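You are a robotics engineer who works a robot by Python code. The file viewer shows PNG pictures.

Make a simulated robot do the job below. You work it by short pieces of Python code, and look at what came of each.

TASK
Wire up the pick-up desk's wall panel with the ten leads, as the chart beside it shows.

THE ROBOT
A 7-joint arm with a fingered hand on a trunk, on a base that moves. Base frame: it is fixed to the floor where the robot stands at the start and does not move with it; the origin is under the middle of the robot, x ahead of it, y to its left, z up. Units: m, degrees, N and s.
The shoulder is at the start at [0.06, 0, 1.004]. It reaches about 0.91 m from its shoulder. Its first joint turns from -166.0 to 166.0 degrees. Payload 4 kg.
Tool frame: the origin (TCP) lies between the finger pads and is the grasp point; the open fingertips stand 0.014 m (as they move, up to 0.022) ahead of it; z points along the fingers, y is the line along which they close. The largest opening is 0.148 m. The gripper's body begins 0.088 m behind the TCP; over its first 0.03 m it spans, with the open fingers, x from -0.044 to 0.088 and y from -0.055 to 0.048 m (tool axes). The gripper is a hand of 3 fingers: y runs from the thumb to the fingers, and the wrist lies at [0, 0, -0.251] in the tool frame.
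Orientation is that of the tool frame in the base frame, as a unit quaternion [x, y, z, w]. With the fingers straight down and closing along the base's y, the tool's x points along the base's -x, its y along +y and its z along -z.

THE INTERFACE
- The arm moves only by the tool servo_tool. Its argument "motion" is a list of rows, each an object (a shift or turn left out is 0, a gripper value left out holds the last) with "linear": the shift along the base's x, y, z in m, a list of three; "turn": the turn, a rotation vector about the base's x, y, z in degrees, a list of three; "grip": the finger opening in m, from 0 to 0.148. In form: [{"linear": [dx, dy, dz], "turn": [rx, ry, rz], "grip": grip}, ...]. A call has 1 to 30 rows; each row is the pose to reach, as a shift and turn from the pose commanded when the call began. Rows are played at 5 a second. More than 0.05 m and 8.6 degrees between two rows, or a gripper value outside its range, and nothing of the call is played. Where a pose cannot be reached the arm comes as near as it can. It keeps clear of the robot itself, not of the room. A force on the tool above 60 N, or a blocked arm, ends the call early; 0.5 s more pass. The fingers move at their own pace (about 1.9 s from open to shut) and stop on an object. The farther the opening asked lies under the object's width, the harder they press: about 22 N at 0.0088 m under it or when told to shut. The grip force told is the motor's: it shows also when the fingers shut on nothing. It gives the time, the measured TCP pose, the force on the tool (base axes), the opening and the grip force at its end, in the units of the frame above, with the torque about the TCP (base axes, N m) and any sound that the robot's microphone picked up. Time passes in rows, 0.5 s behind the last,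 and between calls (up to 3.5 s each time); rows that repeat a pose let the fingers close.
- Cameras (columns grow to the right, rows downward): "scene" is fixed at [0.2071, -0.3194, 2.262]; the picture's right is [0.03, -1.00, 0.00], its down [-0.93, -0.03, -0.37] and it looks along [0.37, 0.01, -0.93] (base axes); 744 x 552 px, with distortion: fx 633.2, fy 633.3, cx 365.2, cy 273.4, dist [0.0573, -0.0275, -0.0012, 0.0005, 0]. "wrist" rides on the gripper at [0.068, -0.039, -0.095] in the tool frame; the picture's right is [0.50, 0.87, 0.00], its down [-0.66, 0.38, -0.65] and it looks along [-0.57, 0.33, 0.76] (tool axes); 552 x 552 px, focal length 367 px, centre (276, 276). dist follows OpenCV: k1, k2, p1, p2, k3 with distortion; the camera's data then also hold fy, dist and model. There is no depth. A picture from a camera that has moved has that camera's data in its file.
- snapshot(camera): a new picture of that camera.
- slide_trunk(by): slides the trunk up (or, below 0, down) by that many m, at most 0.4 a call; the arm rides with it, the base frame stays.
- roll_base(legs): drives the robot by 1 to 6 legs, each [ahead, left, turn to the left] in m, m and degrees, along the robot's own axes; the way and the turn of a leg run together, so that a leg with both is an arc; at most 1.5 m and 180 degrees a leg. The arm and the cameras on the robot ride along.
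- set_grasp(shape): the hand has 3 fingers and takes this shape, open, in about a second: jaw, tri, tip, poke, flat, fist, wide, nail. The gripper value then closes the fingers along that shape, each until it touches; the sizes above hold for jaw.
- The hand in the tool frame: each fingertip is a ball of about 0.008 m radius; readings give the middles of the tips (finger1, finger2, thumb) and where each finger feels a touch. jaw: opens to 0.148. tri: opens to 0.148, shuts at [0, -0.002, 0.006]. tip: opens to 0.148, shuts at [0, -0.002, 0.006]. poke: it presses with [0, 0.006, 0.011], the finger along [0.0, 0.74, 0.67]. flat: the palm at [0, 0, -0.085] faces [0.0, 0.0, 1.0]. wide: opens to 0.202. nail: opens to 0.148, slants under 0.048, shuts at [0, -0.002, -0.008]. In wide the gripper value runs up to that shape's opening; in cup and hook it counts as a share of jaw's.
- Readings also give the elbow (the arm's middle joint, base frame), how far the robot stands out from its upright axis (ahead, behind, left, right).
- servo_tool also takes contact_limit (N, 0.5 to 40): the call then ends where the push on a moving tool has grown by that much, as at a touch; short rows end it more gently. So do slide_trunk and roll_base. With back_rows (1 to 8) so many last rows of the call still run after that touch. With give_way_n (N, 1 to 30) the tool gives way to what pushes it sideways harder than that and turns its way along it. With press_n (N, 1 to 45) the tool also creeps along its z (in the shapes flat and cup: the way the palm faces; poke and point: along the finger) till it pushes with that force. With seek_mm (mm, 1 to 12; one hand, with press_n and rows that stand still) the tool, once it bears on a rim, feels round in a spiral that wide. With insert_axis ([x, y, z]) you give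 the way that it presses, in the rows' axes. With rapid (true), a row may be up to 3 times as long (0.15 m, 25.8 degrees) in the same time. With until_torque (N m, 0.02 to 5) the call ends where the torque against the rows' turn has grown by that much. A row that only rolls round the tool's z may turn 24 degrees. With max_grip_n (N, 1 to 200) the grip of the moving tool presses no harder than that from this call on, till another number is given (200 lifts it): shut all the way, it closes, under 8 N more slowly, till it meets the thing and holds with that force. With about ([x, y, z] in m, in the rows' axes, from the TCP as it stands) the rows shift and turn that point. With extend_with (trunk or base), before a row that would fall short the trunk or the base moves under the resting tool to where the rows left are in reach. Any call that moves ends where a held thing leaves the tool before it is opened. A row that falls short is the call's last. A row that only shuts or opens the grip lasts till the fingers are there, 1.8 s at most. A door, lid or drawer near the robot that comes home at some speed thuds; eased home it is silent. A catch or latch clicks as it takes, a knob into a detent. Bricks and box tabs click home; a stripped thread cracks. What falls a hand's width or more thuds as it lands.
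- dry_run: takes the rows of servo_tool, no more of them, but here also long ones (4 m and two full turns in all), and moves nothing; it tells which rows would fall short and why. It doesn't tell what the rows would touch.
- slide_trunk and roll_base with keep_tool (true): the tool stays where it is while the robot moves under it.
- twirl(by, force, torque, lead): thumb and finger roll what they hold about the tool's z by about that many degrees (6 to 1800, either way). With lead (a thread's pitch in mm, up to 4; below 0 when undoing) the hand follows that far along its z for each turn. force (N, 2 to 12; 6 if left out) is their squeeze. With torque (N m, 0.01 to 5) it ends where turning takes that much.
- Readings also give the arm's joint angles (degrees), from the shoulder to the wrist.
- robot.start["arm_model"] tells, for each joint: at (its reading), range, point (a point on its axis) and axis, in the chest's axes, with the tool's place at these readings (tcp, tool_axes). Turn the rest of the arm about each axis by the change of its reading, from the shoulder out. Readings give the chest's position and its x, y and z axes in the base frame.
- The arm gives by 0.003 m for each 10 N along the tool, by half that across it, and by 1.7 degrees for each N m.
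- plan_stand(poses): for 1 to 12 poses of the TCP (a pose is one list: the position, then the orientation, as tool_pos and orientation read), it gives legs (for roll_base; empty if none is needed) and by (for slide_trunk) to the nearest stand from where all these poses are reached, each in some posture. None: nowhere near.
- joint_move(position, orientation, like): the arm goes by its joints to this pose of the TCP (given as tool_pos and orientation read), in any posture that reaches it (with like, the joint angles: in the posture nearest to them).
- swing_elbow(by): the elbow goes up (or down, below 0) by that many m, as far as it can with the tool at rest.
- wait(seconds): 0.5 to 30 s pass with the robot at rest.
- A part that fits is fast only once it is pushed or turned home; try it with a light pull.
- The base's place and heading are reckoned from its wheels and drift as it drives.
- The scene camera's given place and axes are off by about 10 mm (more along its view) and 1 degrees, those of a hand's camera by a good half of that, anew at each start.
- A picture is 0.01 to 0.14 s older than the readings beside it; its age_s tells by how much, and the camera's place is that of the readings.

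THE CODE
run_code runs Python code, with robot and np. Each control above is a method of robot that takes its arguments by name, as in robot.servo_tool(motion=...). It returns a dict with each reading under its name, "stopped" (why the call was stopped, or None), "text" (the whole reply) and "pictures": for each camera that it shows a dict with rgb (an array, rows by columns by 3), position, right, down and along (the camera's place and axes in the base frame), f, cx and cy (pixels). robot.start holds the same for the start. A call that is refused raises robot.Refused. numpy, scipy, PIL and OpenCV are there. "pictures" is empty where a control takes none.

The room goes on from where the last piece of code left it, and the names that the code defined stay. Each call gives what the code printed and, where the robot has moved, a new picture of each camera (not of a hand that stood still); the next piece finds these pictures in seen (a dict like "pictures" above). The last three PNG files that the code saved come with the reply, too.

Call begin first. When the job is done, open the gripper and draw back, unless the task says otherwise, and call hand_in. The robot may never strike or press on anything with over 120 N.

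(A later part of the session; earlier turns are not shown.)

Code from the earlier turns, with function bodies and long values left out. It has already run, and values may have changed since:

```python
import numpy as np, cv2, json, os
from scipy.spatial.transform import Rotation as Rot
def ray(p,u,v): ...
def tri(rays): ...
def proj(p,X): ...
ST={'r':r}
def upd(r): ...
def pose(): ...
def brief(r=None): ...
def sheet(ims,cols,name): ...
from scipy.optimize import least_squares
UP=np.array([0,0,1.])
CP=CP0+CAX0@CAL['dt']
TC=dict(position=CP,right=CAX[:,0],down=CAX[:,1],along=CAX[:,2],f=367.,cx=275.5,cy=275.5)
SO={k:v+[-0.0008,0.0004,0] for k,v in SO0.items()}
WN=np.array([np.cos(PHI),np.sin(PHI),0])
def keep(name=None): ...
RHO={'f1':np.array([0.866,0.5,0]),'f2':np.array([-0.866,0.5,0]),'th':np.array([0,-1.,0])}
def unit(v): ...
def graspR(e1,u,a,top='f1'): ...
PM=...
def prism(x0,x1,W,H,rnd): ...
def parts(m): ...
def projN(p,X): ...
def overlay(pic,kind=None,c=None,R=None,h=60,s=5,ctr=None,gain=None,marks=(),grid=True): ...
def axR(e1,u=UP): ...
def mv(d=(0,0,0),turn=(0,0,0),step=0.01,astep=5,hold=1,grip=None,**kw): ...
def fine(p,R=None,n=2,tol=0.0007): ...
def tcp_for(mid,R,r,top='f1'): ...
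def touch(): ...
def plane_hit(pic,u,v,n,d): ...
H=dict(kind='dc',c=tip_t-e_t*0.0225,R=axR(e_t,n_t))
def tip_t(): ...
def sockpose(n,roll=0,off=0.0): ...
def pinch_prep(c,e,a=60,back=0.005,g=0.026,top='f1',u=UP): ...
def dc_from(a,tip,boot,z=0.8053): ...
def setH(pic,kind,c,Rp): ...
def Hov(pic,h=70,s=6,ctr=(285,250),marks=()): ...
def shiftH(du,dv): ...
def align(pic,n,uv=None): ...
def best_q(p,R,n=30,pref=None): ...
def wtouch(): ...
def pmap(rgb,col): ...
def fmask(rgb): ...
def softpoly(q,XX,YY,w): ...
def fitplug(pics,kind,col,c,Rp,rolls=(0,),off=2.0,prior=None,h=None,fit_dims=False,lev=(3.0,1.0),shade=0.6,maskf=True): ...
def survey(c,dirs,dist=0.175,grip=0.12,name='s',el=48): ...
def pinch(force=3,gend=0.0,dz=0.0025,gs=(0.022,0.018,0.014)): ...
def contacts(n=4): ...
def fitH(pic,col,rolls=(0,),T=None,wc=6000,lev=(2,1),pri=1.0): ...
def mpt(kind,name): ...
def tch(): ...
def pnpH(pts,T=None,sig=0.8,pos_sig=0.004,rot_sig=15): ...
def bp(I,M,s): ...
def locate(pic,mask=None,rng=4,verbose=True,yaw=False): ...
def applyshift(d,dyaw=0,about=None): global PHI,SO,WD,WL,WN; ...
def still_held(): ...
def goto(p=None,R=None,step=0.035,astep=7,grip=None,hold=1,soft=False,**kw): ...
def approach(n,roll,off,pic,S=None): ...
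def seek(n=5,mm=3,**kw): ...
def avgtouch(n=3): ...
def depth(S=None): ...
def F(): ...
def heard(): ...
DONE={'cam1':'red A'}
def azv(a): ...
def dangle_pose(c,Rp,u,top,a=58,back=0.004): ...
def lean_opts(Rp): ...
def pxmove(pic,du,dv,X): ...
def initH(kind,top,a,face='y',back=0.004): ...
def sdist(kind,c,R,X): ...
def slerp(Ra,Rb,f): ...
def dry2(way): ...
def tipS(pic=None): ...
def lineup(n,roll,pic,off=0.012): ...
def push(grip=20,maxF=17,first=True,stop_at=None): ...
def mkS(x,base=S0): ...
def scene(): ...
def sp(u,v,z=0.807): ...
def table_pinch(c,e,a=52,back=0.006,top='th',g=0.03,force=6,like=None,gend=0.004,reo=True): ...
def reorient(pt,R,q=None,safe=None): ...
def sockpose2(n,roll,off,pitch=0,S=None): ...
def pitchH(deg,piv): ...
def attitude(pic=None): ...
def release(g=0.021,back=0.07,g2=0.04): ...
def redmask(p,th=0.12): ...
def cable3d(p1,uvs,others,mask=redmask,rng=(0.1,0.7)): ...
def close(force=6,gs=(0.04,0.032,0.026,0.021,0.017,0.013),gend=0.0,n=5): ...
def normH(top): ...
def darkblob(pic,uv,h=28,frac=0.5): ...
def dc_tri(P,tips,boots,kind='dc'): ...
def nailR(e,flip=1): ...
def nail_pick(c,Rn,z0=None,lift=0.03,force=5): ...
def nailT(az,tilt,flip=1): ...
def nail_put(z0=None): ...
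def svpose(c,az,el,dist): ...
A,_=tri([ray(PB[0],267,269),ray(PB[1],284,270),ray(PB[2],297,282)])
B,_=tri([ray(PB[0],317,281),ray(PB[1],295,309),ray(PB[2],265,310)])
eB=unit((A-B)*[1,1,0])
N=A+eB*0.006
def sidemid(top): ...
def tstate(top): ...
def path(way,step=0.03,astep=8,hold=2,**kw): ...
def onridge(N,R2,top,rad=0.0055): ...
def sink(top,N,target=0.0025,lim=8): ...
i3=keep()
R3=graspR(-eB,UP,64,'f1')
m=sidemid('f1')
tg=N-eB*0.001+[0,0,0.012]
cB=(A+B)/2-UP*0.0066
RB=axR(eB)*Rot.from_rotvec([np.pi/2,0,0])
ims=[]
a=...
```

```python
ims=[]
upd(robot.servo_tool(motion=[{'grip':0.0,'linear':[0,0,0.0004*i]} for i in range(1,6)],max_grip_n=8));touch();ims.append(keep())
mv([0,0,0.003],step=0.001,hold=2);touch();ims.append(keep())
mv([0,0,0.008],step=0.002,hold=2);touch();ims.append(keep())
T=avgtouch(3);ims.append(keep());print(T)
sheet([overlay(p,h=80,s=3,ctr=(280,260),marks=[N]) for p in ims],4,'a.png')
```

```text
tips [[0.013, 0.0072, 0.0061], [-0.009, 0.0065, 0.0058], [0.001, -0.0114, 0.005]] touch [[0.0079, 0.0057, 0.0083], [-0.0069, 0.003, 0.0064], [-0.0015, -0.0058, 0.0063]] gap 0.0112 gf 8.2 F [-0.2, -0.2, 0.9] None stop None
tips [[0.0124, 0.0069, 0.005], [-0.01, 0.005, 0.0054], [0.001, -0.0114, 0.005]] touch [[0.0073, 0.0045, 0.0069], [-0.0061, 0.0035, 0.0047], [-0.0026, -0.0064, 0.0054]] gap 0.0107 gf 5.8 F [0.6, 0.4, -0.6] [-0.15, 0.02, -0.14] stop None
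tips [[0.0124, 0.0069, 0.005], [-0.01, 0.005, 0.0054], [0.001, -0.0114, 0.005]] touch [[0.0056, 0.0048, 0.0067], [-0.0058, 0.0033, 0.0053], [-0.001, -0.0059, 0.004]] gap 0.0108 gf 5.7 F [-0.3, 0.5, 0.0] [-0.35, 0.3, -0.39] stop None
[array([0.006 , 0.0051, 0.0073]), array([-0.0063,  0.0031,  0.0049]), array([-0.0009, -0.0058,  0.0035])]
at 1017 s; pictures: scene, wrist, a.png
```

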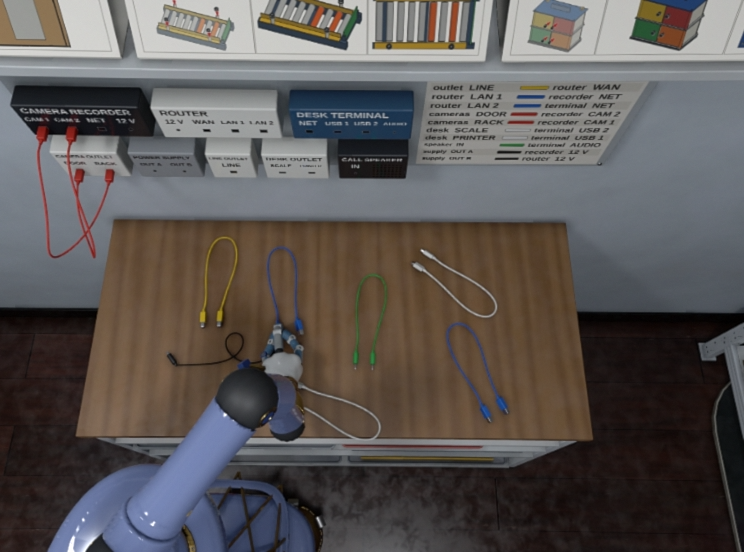

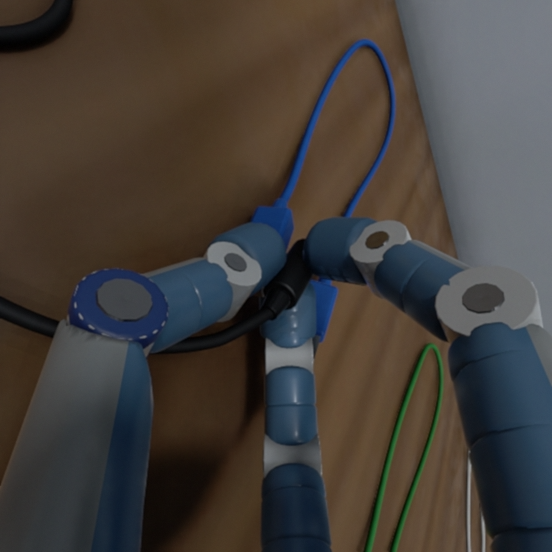

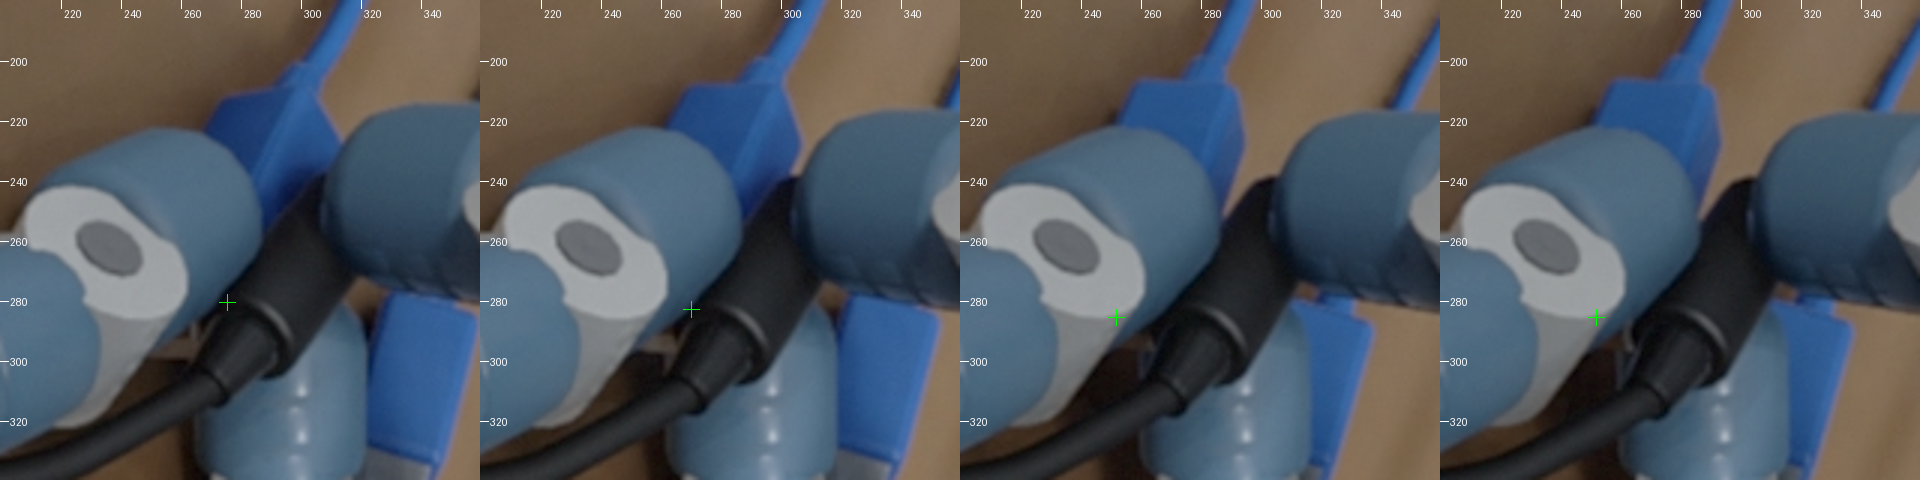

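```python
def pnpC(pts,edges,T=None,sig=0.8,pos_sig=0.004,rot_sig=20,pic=None):
    # edges: list of (kind,uv): 'b' body outline, 'n' nose outline, 'R' rear rim, 'F' front rim
    T=tch() if T is None else T;k=H['kind'];m=PM[k];c0,R0=H['c'].copy(),H['R'];ang=np.linspace(0,2*np.pi,181)
    def f(x):
        c=c0+x[:3]/1000;R=R0*Rot.from_rotvec(np.radians([0,x[3],x[4]]));e=R.apply([1,0,0])
        o=[(proj(TC,c+R.apply(mpt(k,n)))-uv)/sig for n,uv in pts.items()]
        for t,uv in edges:
            if t in 'bn':
                oo,d=ray(TC,*uv);nn=unit(np.cross(d,e));o.append([(abs((c-oo)@nn)-(m['W'] if t=='b' else m['Wn'])/2)/0.00025])
            else:
                rr=m['W']/2-0.0002;Pp=np.c_[np.full(len(ang),(m['L']/2-0.0002)*(1 if t=='F' else -1)),rr*np.cos(ang),rr*np.sin(ang)]
                o.append([np.linalg.norm(projN(TC,c+R.apply(Pp))-uv,axis=1).min()/sig])
        return np.concatenate(o+[[(sdist(k,c,R,t)-m.get('rskin',0.0005))/0.0006 for t in T],x[:3]/1000/pos_sig,x[3:]/rot_sig])
    s=least_squares(f,np.zeros(5),loss='soft_l1',f_scale=2);x=s.x
    H['c'],H['R']=c0+x[:3]/1000,R0*Rot.from_rotvec(np.radians([0,x[3],x[4]]))
    sd=np.sqrt(np.diag(np.linalg.inv(s.jac.T@s.jac)));e=H['R'].apply([1,0,0])
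    print('dx',x.round(1),'sd',sd.round(1),'res',s.fun[:-5].round(1))
    print('c',H['c'],'e',e,'angle',round(np.degrees(np.arccos(e[2])),1),'tip',tip_t(),'contacts',[(H['R'].inv().apply(t-H['c'])*1000).round(1) for t in T])
initH('dc','f1',54,back=0.005);H['c']=H['c']+RHO['f1']*0.003
a=ims[-1];Hov(a,h=55,s=11,ctr=(290,275)).save('a.png')
```

```text
at 1017 s; pictures: a.png
```

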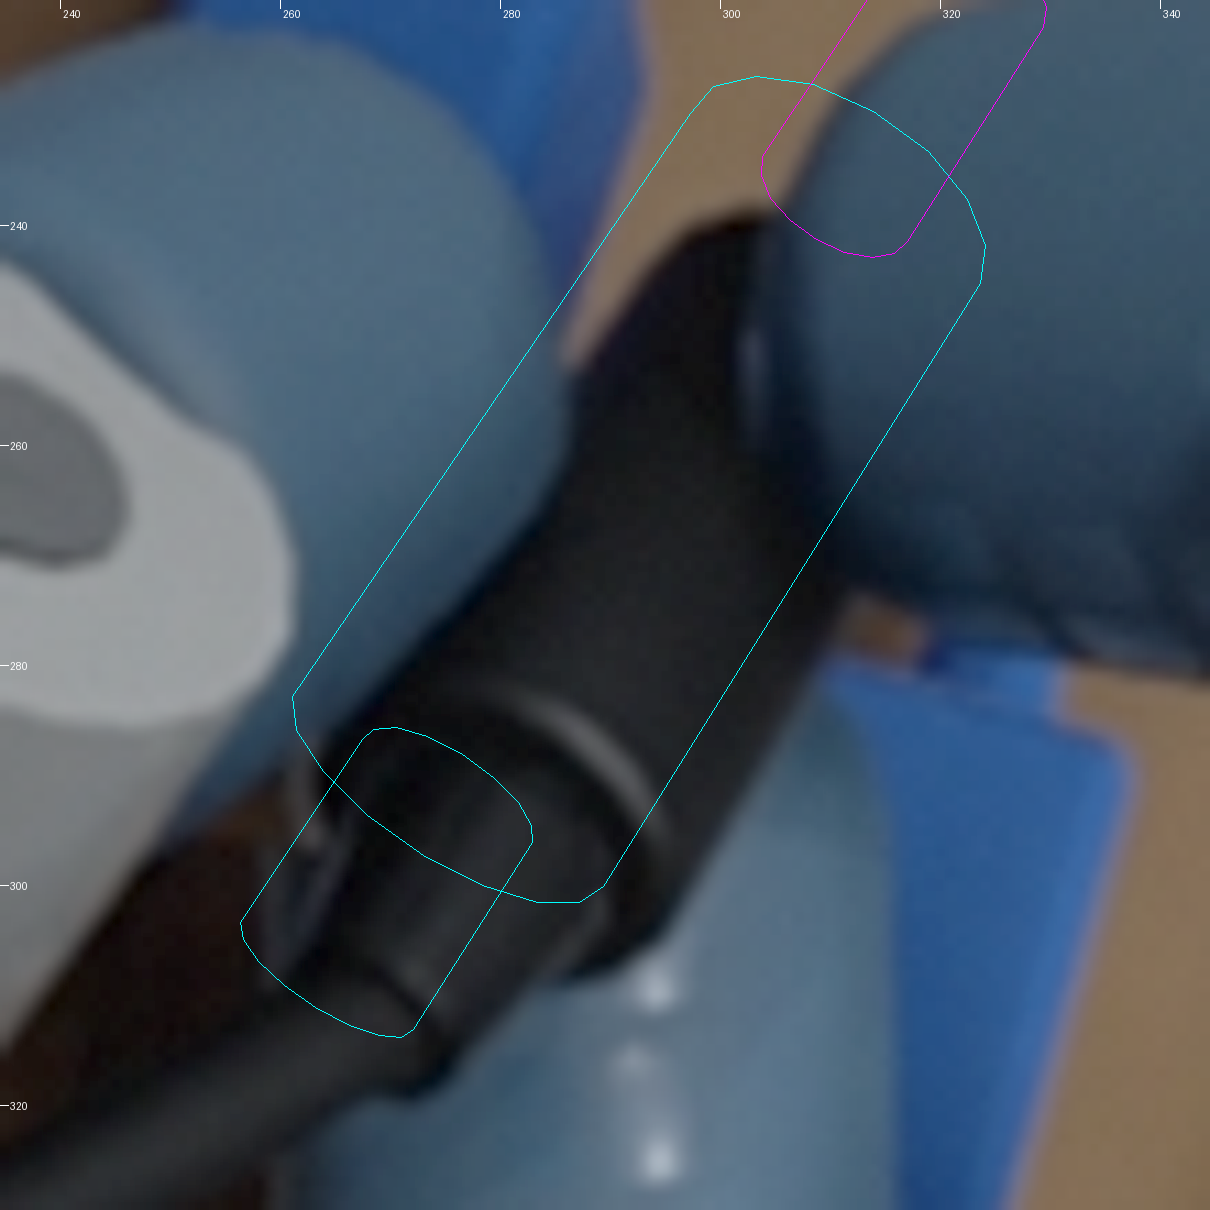

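```python
pnpC({'boot':(268,312.5)},[('b',(287.5,252)),('b',(294.5,243)),('b',(311,274.5)),('b',(304,288)),('b',(297,301)),('F',(299,239.5)),('F',(303,238.3)),('R',(280,282.3)),('R',(289,287)),('R',(294.5,295)),('R',(291,307.5)),('R',(286,309))],T)
Hov(a,h=55,s=7,ctr=(295,265)).save('a.png')
for roll in (0,90,180,270):
    p,R=sockpose('r12',roll,0.03);print(roll,p.round(3),R.apply([0,0,1]).round(2),'cam',(p+R.apply(CP)).round(3))
```

```text
dx [ -0.7   0.5  -3.5 -10.8 -14.1] sd [0.4 0.3 0.6 0.9 1.1] res [ 3.  -1.6  0.6 -0.6 -0.5  0.1  0.2  0.2  0.7  1.6  1.6  0.5  0.5  1.2 -0.   1.1 -0.5]
c [0.0001 0.001  0.0055] e [0.2222 0.3422 0.913 ] angle 24.1 tip [0.0051 0.0087 0.026 ] contacts [array([ 4.3,  6. , -0.3]), array([-1.3, -3.8,  5.4]), array([-4.4, -3.3, -4.6])]
0 [0.787 0.157 1.28 ] [ 0.93 -0.32 -0.16] cam [0.702 0.217 1.22 ]
90 [0.787 0.155 1.281] [ 0.9   0.21 -0.37] cam [0.702 0.211 1.346]
180 [0.787 0.154 1.28 ] [0.89 0.42 0.16] cam [0.709 0.085 1.339]
270 [0.787 0.156 1.278] [ 0.92 -0.11  0.37] cam [0.709 0.091 1.213]
at 1017 s; pictures: a.png
```

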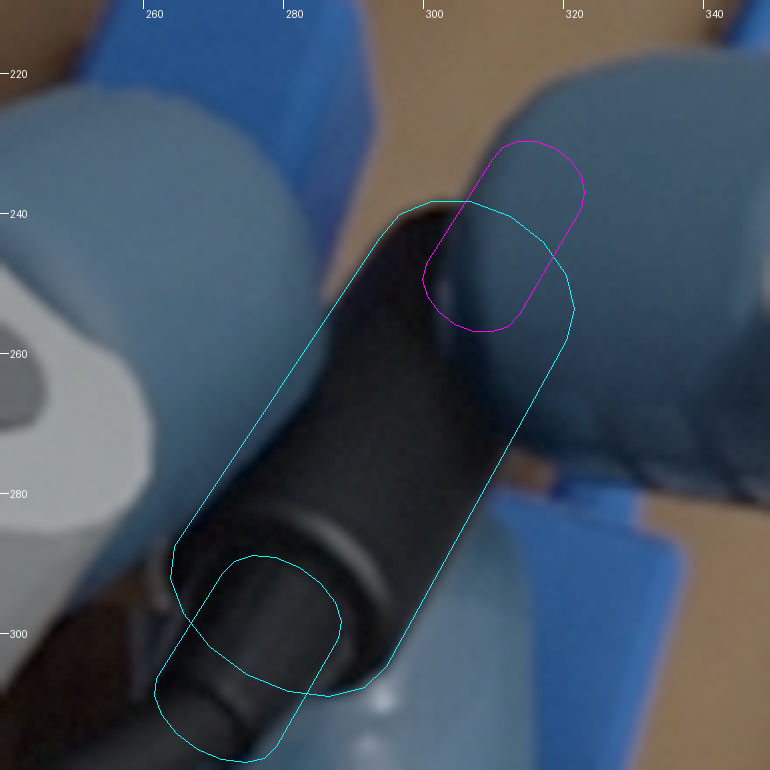

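```python
p0,R0=pose();pS,RS=sockpose('r12',150,0.035)
way=[(np.array([0.58,-0.03,0.95]),R0),(np.array([0.58,0.06,1.15]),slerp(R0,RS,0.5)),(np.array([0.62,0.10,1.33]),RS),(pS+[-0.03,0,0.03],RS),(pS,RS),(pS+WN*0.045,RS)]
print(dry2(way))
for p,R in way[:5]:
    goto(p,R,step=0.025,astep=6,hold=1);print([np.round(t*1000,1) for t in tch()],ST['r']['gripper_force'],ST['r']['finger_gap'])
    if len(tch())<2: break
T=avgtouch();a=keep();L=locate(a,rng=12,yaw=True);brief()
Hov(a,h=60,s=10,ctr=(295,265)).save('a.png')
```

```text
every row is in reach
[array([5.6, 4.3, 7.1]), array([-5.1,  2.8,  4.4]), array([ 0.4, -6. ,  2.6])] 6.2 0.0107
[array([5.1, 4.3, 6.9]), array([-5. ,  2.6,  4.7]), array([-0.3, -5.1,  4.2])] 5.4 0.0107
[array([5.8, 3.8, 5.8]), array([-6.2,  3.1,  4.3]), array([ 0.1, -4.6,  4.9])] 5.7 0.0107
[array([5.3, 4.3, 6.2]), array([-5.8,  2.9,  4.6]), array([-0.1, -4.9,  4.4])] 5.1 0.0097
[array([5.6, 4.4, 7. ]), array([-5.7,  3.4,  5.3]), array([ 0.6, -3.5,  4. ])] 5.4 0.0094
locate n,t,z [ 0.26  1.28 -0.37  0.23] ncc 0.92 px 19646
stop None pos [0.7827, 0.1523, 1.2805] q [0.722, -0.002, 0.616, -0.314] F [-0.3, -1.0, 0.1] gap 0.0095 gf 5.2 J [20.3, 21.9, 18.6, 103.9, -49.0, -39.2, 149.7]
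at 1031 s; pictures: scene, wrist, a.png
```

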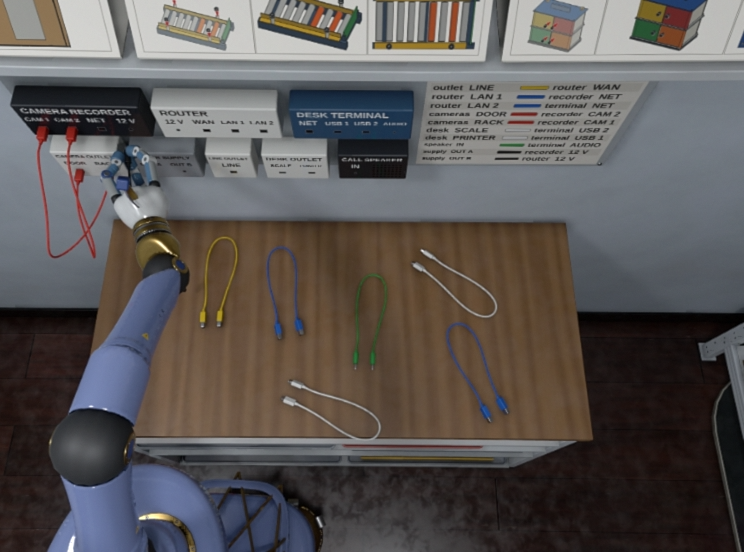

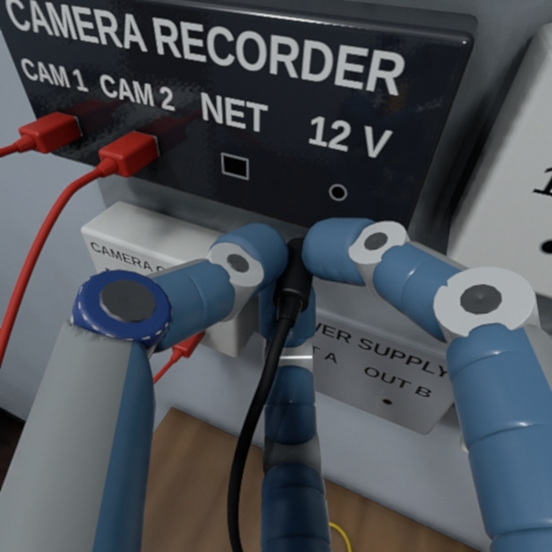

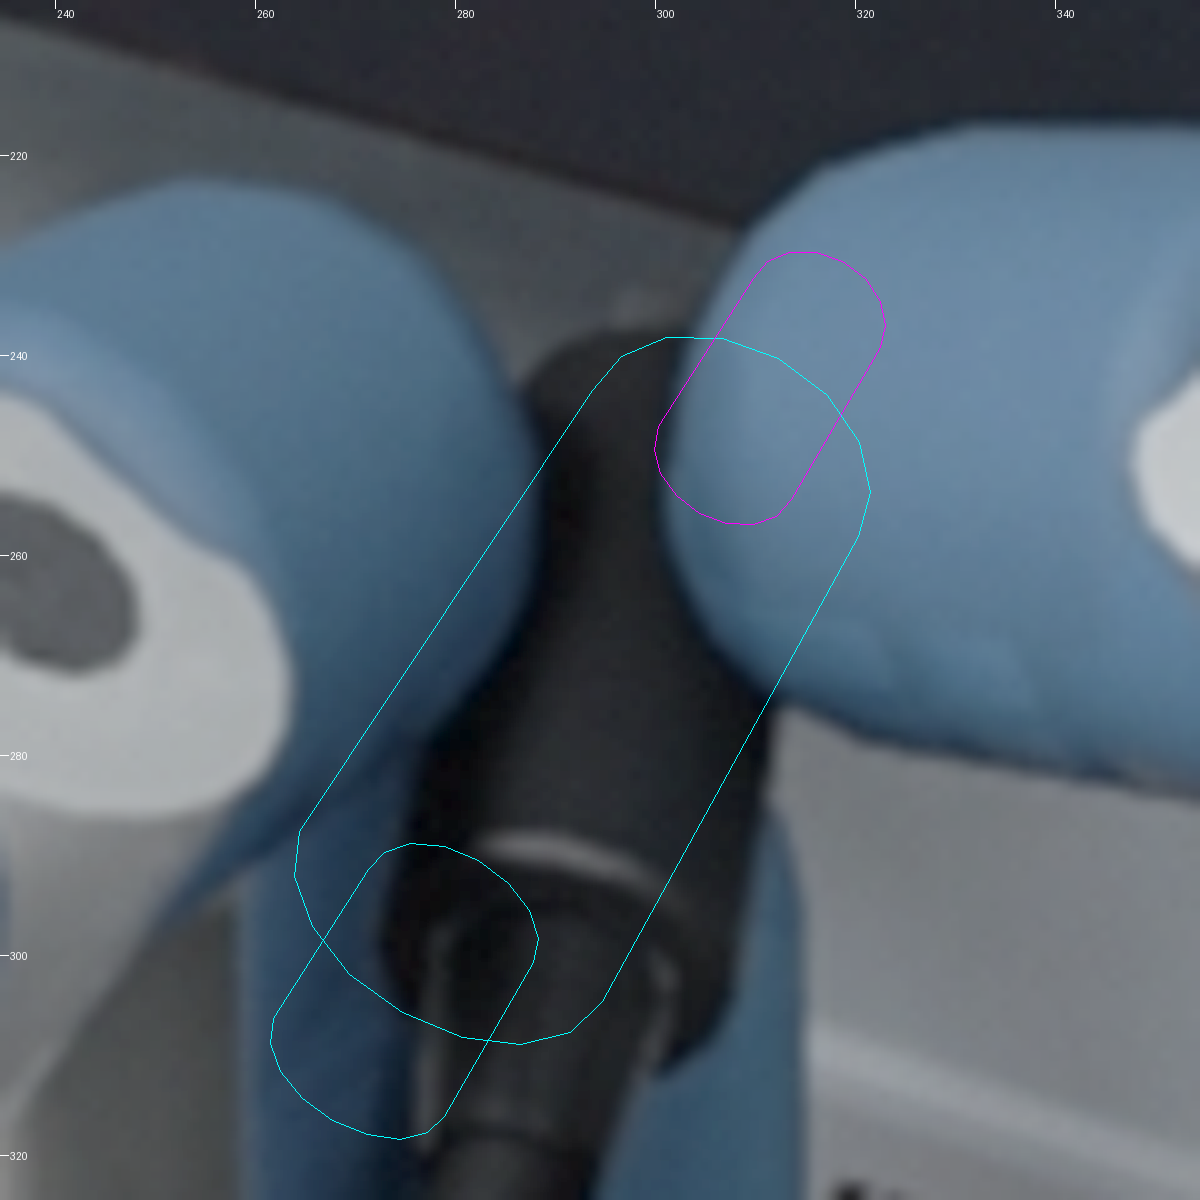

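```python
applyshift(L[0])
H['R']=axR([0,0,1],RHO['f1'])*Rot.from_rotvec([-np.pi/2,0,0]);print(H['R'].apply([0,1,0]))
pnpC({'boot':(286.3,322)},[('b',(311.5,276)),('b',(309.5,290)),('b',(307.7,301)),('b',(276,281)),('b',(273,293)),('F',(288,242)),('F',(296,237.3)),('F',(301,237.3)),('R',(286,288.5)),('R',(294,289.7)),('R',(301,293.5)),('R',(303,310.8))],T)
im=overlay(a,'dc',a['tp']+a['tR'].apply(H['c']),a['tR']*H['R'],h=60,s=7,ctr=(295,270),gain=0.5)
im2=overlay(a,h=30,s=14,ctr=(298,240),gain=0.45)
sheet([im,im2],2,'a.png')
```

```text
[-0.866 -0.5    0.   ]
dx [  0.8  -0.2  -1.6   0.9 -11. ] sd [0.4 0.3 0.6 0.8 1. ] res [ 0.1 -3.2  0.   0.1 -0.1  0.6  0.8  0.6  0.6  0.7  1.4  1.   0.3  1.6 -1.   0.6 -0.8]
c [0.0009 0.0008 0.0039] e [0.158  0.1093 0.9814] angle 11.1 tip [0.0045 0.0033 0.026 ] contacts [array([ 3.6, -5.4, -0.1]), array([ 0.5,  4. , -4.9]), array([0.5, 4.1, 3.7])]
at 1031 s; pictures: a.png
```

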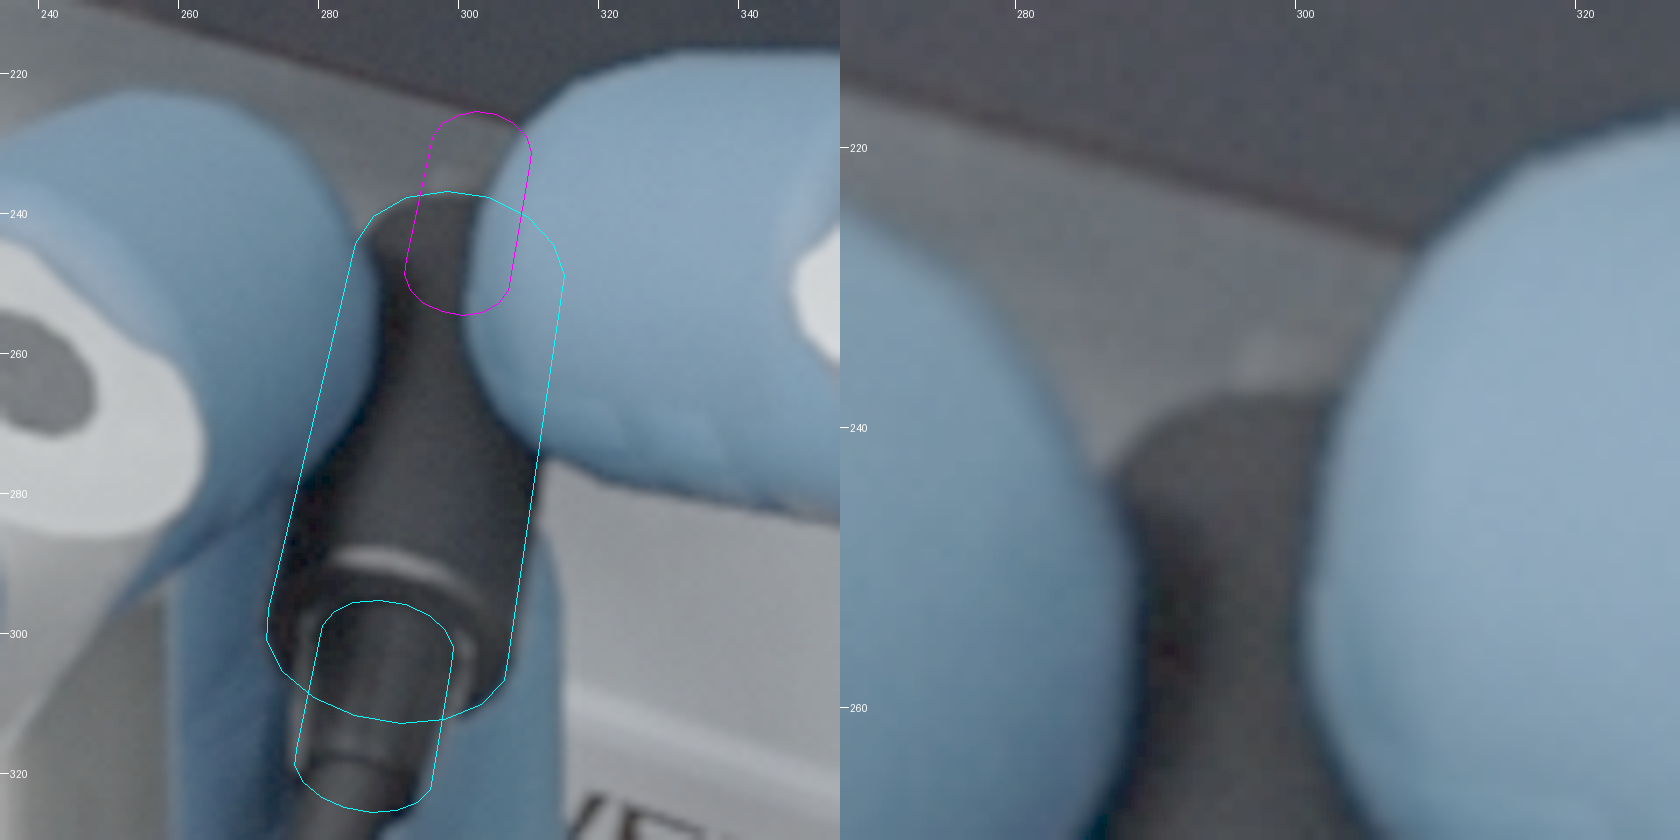

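```python
def minrot(a,b):
    a,b=unit(a),unit(b);v=np.cross(a,b);s=np.linalg.norm(v)
    return Rot.identity() if s<1e-9 else Rot.from_rotvec(v/s*np.arctan2(s,a@b))
def aim(S,off,pic=None,step=0.008,**kw):
    pic=pic or keep();R=minrot((pic['tR']*H['R']).apply([1,0,0]),WN)*pic['tR'];p=S-WN*off-R.apply(tip_t())
    d=p-pic['tp'];t=(R*pic['tR'].inv()).as_rotvec(degrees=True);print('move',(d*1000).round(1),t.round(1))
    return mv(d,t,step=step,astep=3,hold=2,**kw)
aim(SO['r12'],0.014,a);T=avgtouch();a=keep();L=locate(a);S=SO['r12']+L[0];ST['S']=S;print(T)
overlay(a,'dc',a['tp']+a['tR'].apply(H['c']),a['tR']*H['R'],h=65,s=9,ctr=(295,262),gain=0.55,marks=[S]).save('a.png')
```

```text
move [22.5  5.  -1. ] [ -0.1   2.7 -14. ]
locate n,t,z [0.38 1.36 0.26] ncc 0.89 px 15674
[array([0.0059, 0.0042, 0.006 ]), array([-0.005 ,  0.0031,  0.0043]), array([-0.0005, -0.0055,  0.0053])]
at 1038 s; pictures: scene, wrist, a.png
```

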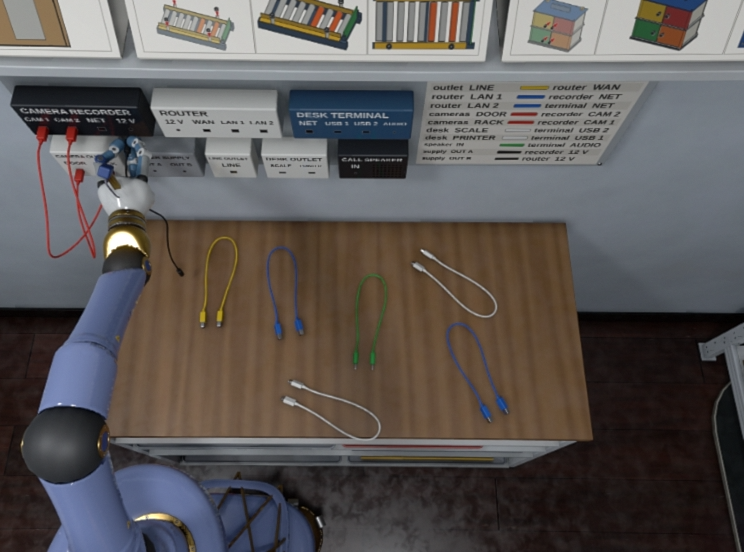

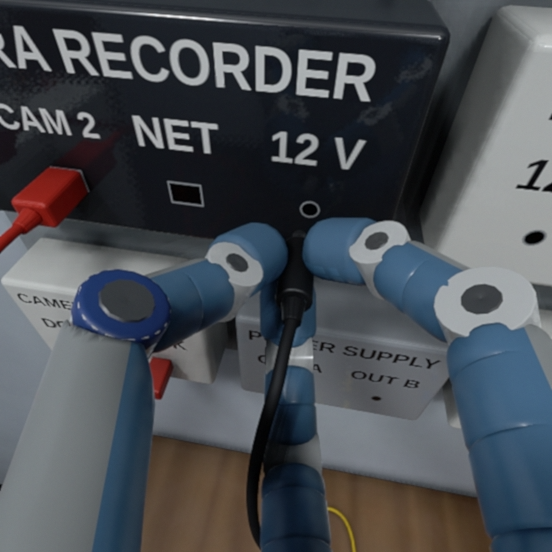

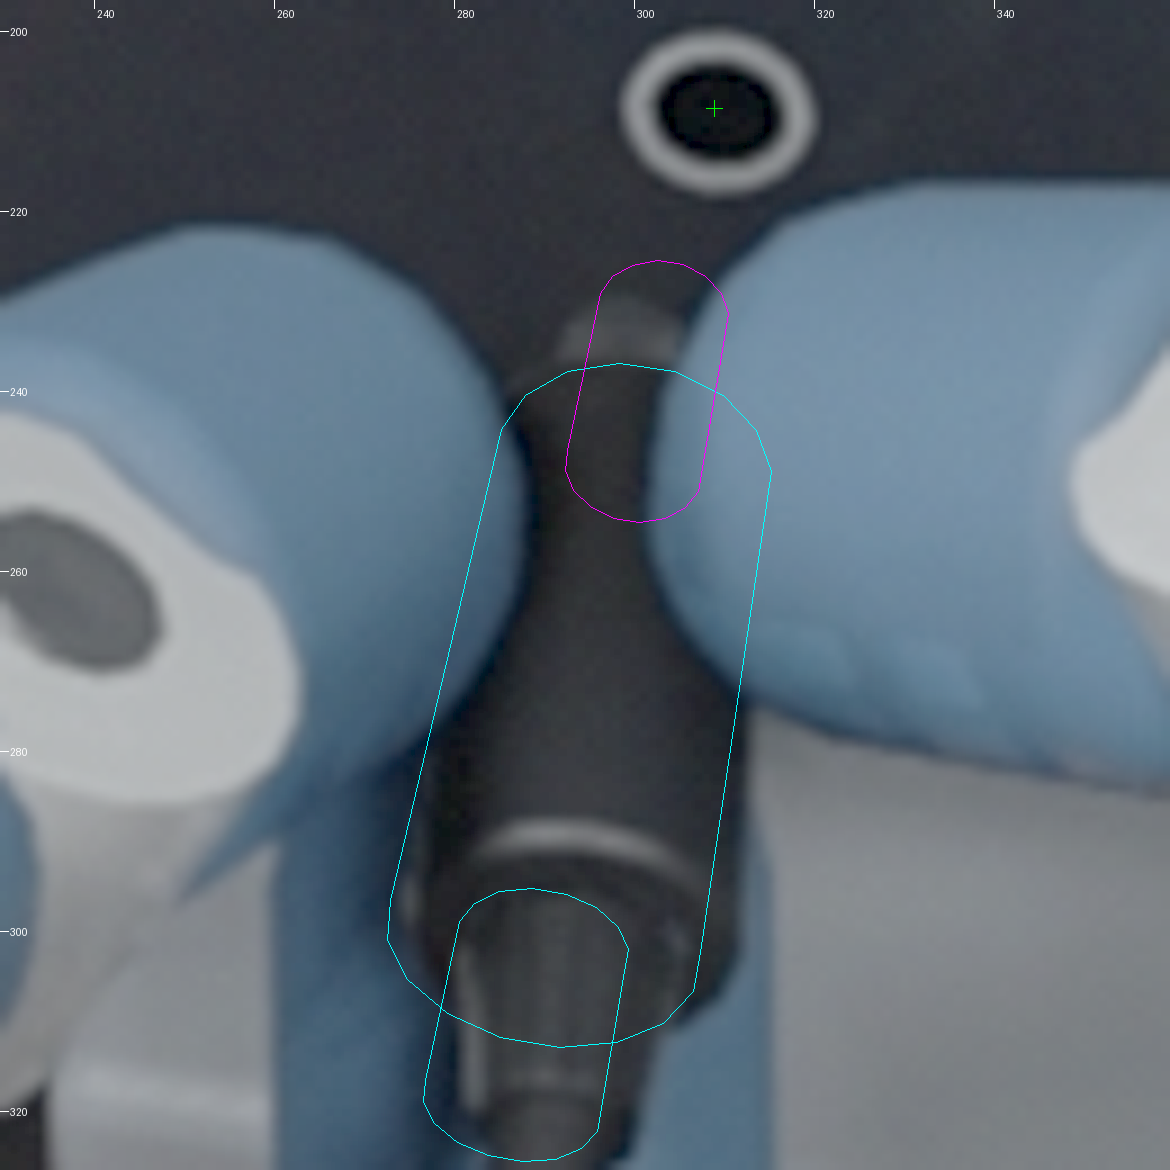

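```python
pnpC({'boot':(291.5,322),'tipc':(298.7,236.4)},[('b',(312.7,277)),('b',(312,295)),('b',(277.7,283)),('b',(276.3,295)),('F',(288,240)),('F',(298,236.5)),('R',(286,289)),('R',(293,288.3)),('R',(303,291)),('R',(308,308.5))],T)
S=plane_hit(a,309.5,209,WN,S@WN);ST['S']=S
aim(S,0.005,a);b=keep();attitude(b)
r=mv(WN*0.011,step=0.001,contact_limit=2);c_=keep();attitude(c_);touch()
sheet([overlay(i,'dc',i['tp']+i['tR'].apply(H['c']),i['tR']*H['R'],h=60,s=6,ctr=(295,265),gain=0.55,marks=[S]) for i in (b,c_)],2,'a.png')
```

```text
dx [ 0.4 -0.  -0.3 -1.3  4.4] sd [0.5 0.3 0.7 0.7 0.5] res [ 0.8 -3.7 -0.  -0.4  0.6  0.5  0.3  0.1  0.1  1.3  1.1  1.   0.4  1.1 -1.   1.2  1.1]
c [0.0013 0.0008 0.0036] e [0.1034 0.0518 0.9933] angle 6.6 tip [0.0036 0.002  0.026 ] contacts [array([ 3. , -5.4, -0.7]), array([ 0.2,  4.4, -5.2]), array([1.1, 4.8, 4.6])]
move [ 9.9  0.4 -0.3] [ 0.1 -1.  -4.6]
nose yaw(left+) -0.2 pitch(up+) -0.2 roll -32.5 tip [-6.1 -0.4 -0.4]
nose yaw(left+) -0.3 pitch(up+) -0.3 roll -32.4 tip [ 1.9 -1.2 -1. ]
tips [[0.011, 0.0059, 0.0046], [-0.0109, 0.0053, 0.0048], [0.0001, -0.0093, 0.0053]] touch [[0.0061, 0.0043, 0.0061], [-0.0047, 0.0033, 0.0045], [-0.0002, -0.0041, 0.0048]] gap 0.0103 gf 6.5 F [-0.1, 0.1, 1.0] None stop stopped in row 10: the force on the tool changed by as much as was asked; the commanded pose now lies on the row's line, as far along as the tool got
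at 1045 s; pictures: scene, wrist, a.png
```

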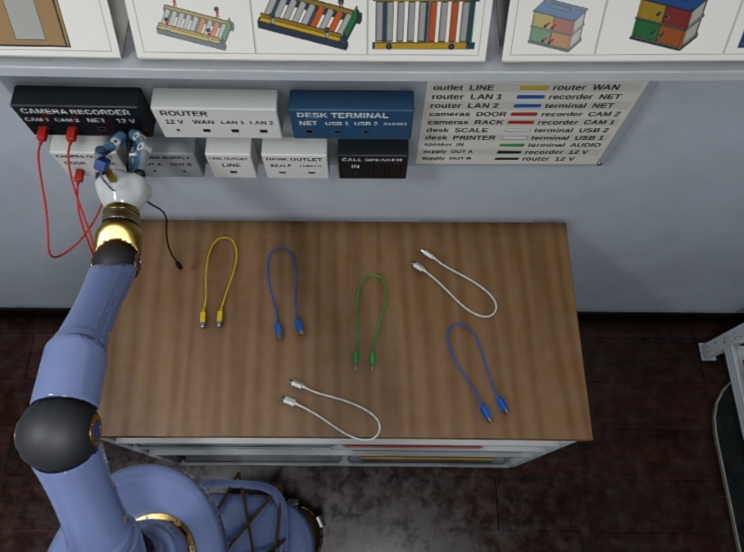

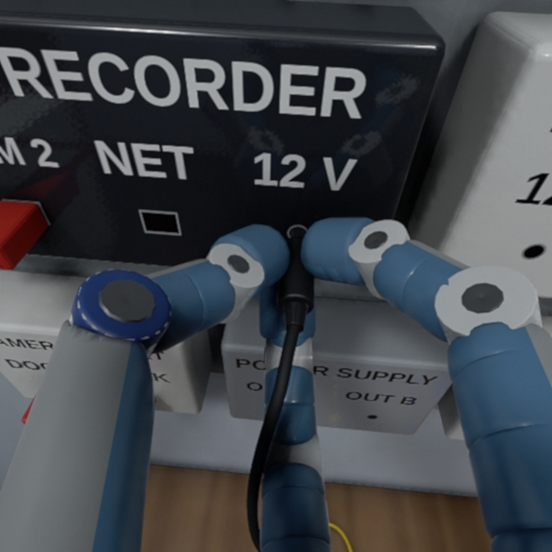

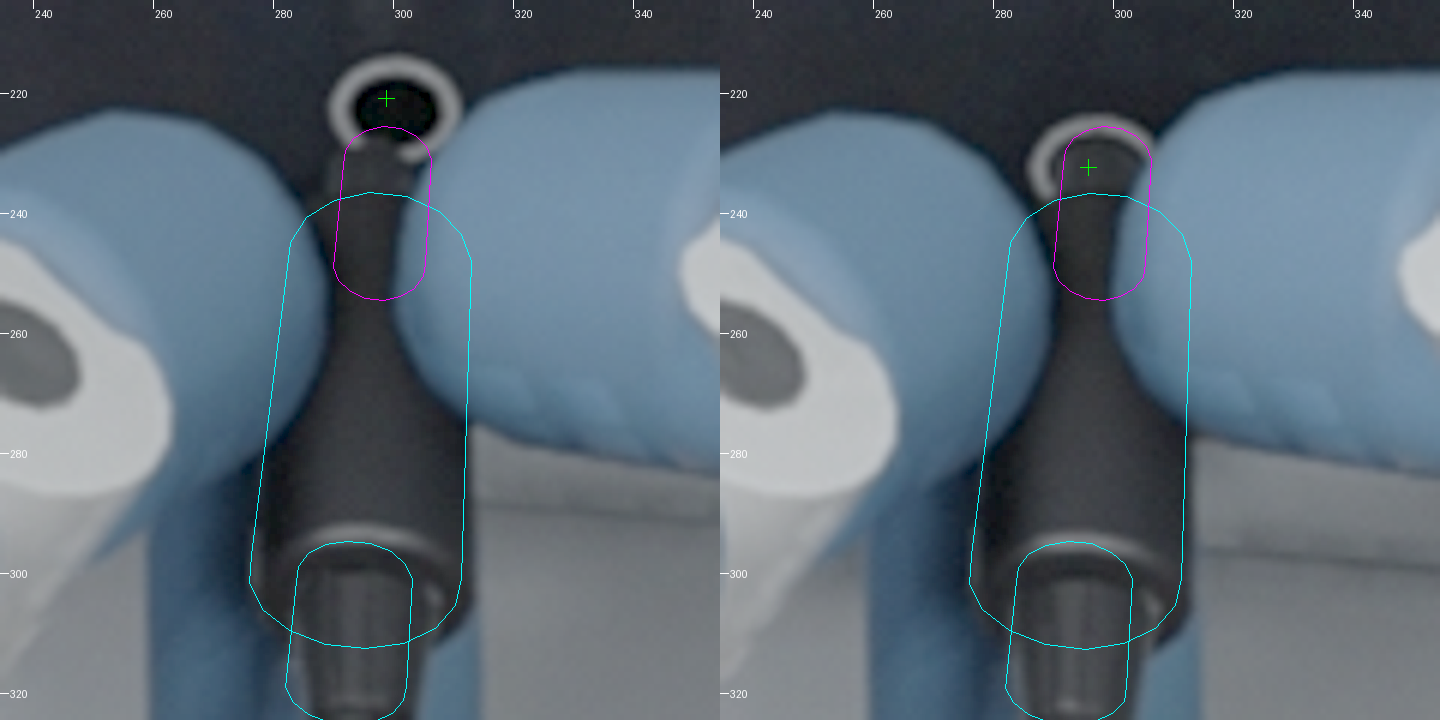

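```python
ok,ims=push(first=False,grip=20,maxF=16);touch()
sheet([overlay(i,'dc',S-WN*0.0125,axR(WN),h=60,s=6,ctr=(295,275),gain=0.55,marks=[S]) for i in ims],1,'a.png')
```

```text
0 [ 2.4 -1.4 -0.7] [-2.1 -0.7  0.8] 17.7 [] 
1 [ 2.7 -1.9 -0.5] [-4.7 -0.  -0.2] 20.5 [] 
2 [ 3.6 -1.4  0.7] [-6.2 -1.2  0.2] 20.4 [] 
3 [ 5.2 -0.9  0.6] [-9.2 -0.6 -0.6] 20.4 [] 
4 [ 6.3 -1.   0.5] [-11.6  -0.7   0.6] 19.9 [] 
5 [ 9.5 -0.1  0.7] [-10.1   1.1  -1. ] 20.6 ['heard: snap'] 
seated [ 9.9 -0.5  0.8] [-4.5  1.4  1.5]
tips [[0.0105, 0.0045, 0.0049], [-0.0098, 0.0035, 0.0053], [0.0003, -0.0085, 0.0048]] touch [[0.0061, 0.0035, 0.0049], [-0.0052, 0.0027, 0.0044], [-0.0001, -0.0045, 0.0038]] gap 0.0101 gf 19.9 F [-4.6, 1.2, 1.5] None stop None
at 1052 s; pictures: scene, wrist, a.png
```

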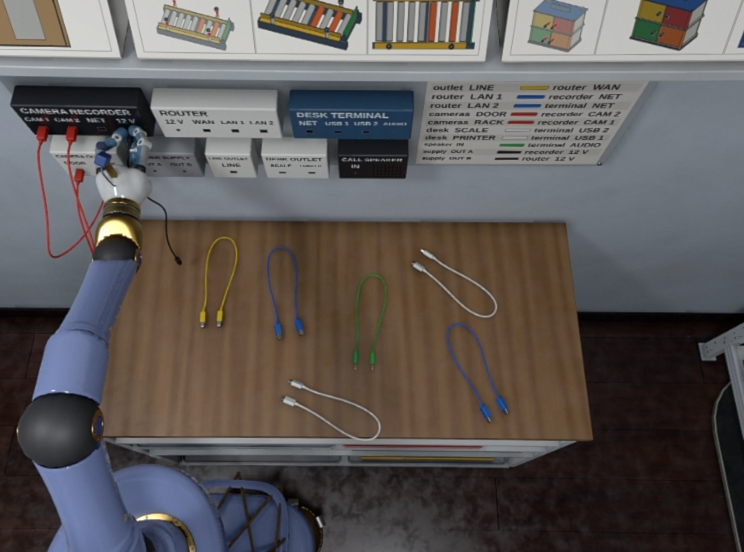

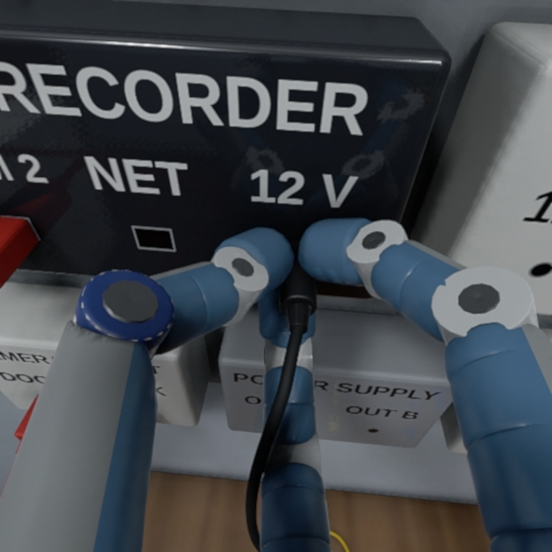

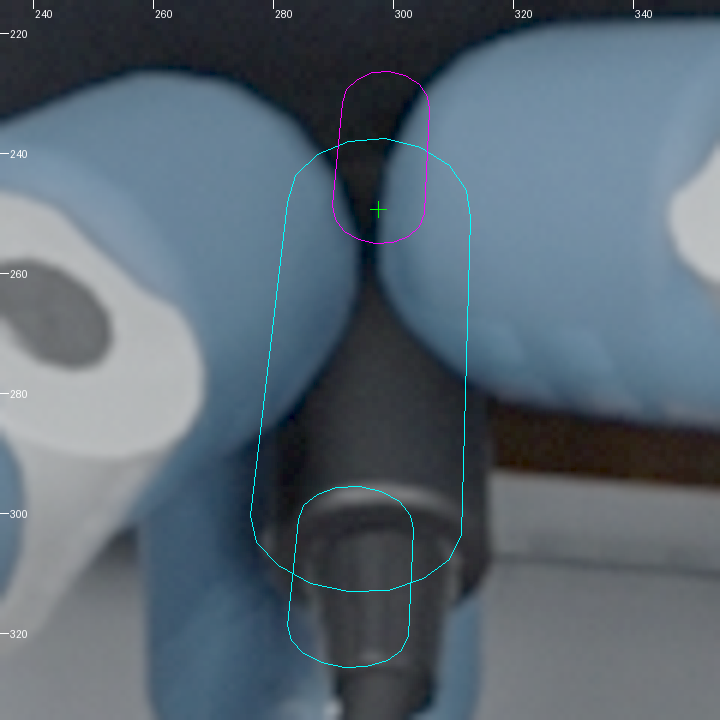

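```python
DONE['r12']='black 1'
j,k=release(g=0.03,back=0.08,g2=0.06)
sheet([overlay(i,'dc',S-WN*0.0125,axR(WN),h=60,s=5,gain=0.55) for i in (j,k)],2,'a.png')
```

```text
open [0.1 0.3 0.3] None
withdrawn None []
at 1058 s; pictures: scene, wrist, a.png
```

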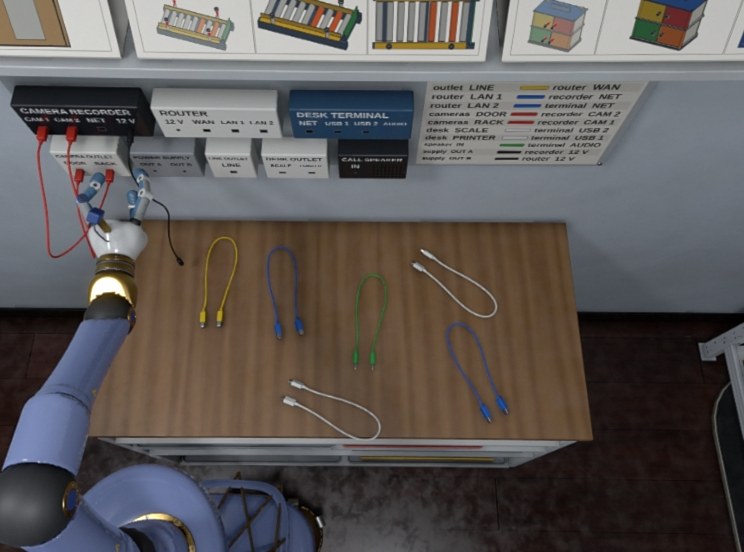

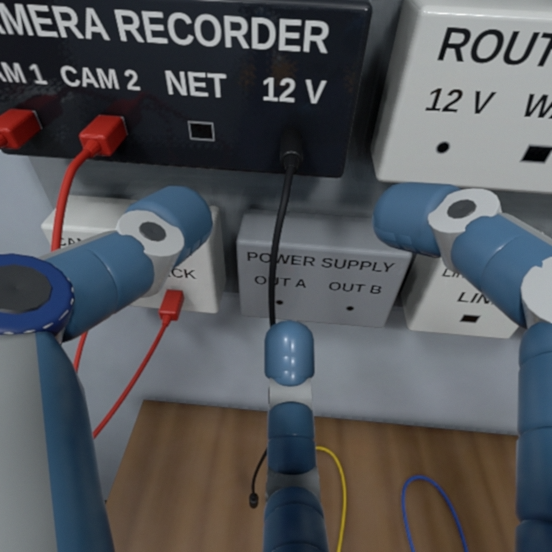

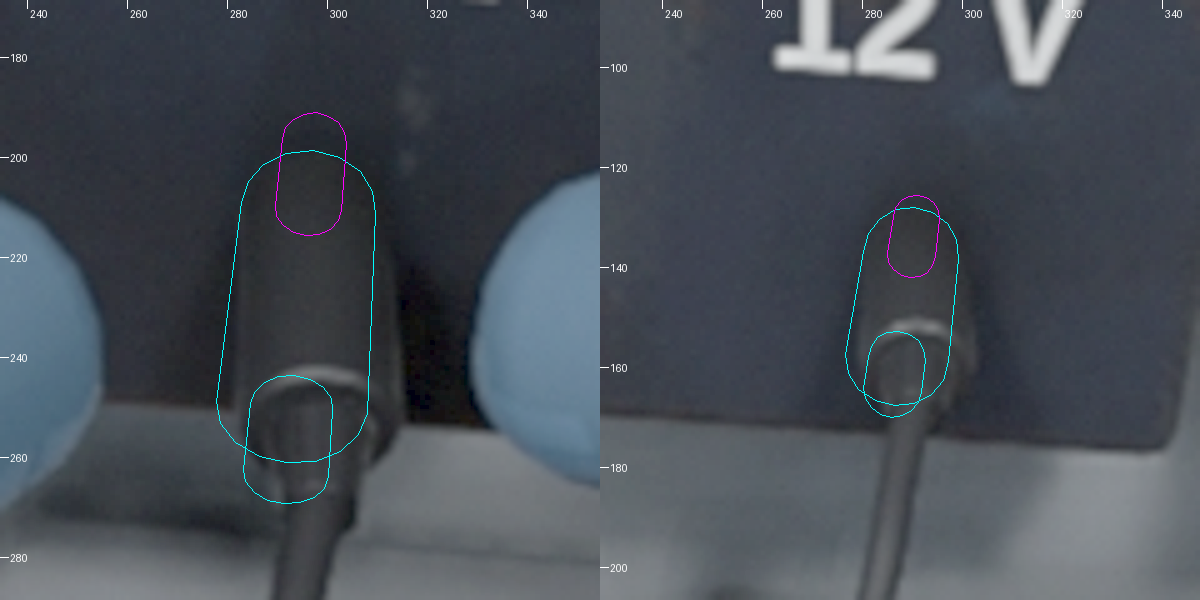

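```python
sc=scene();c0,e_=tri([ray(k,254,499),ray(sc,180,261)]);print(c0,e_)
goto([0.60,0.06,1.25],step=0.025,grip=0.10,max_grip_n=200)
p,R=svpose(c0,-20,25,0.23)
reorient(p,R,best_q(p,R,pref=[-10,40,-10,100,0,30,-60]),safe=[0.58,0.08,1.02])
P=survey(c0,[(-20,25),(20,25),(60,25)],dist=0.23,grip=0.10);brief()
sheet([overlay(p,ctr=proj(p,c0),h=60,s=5) for p in P],3,'a.png')
```

```text
[0.761  0.1704 0.8609] [0.00023127704198250715, 0.00023127704198264252]
J [-31.3, 16.7, -29.2, 122.4, -5.8, 21.4, -29.7] 
stop None pos [0.7063, 0.0884, 0.9095] q [-0.254, 0.944, 0.143, 0.151] F [-0.3, -0.1, -0.6] gap 0.0987 gf 0.0 J [35.7, 58.8, 44.0, 83.9, -22.6, 39.1, -114.8]
at 1070 s; pictures: scene, wrist, a.png
```

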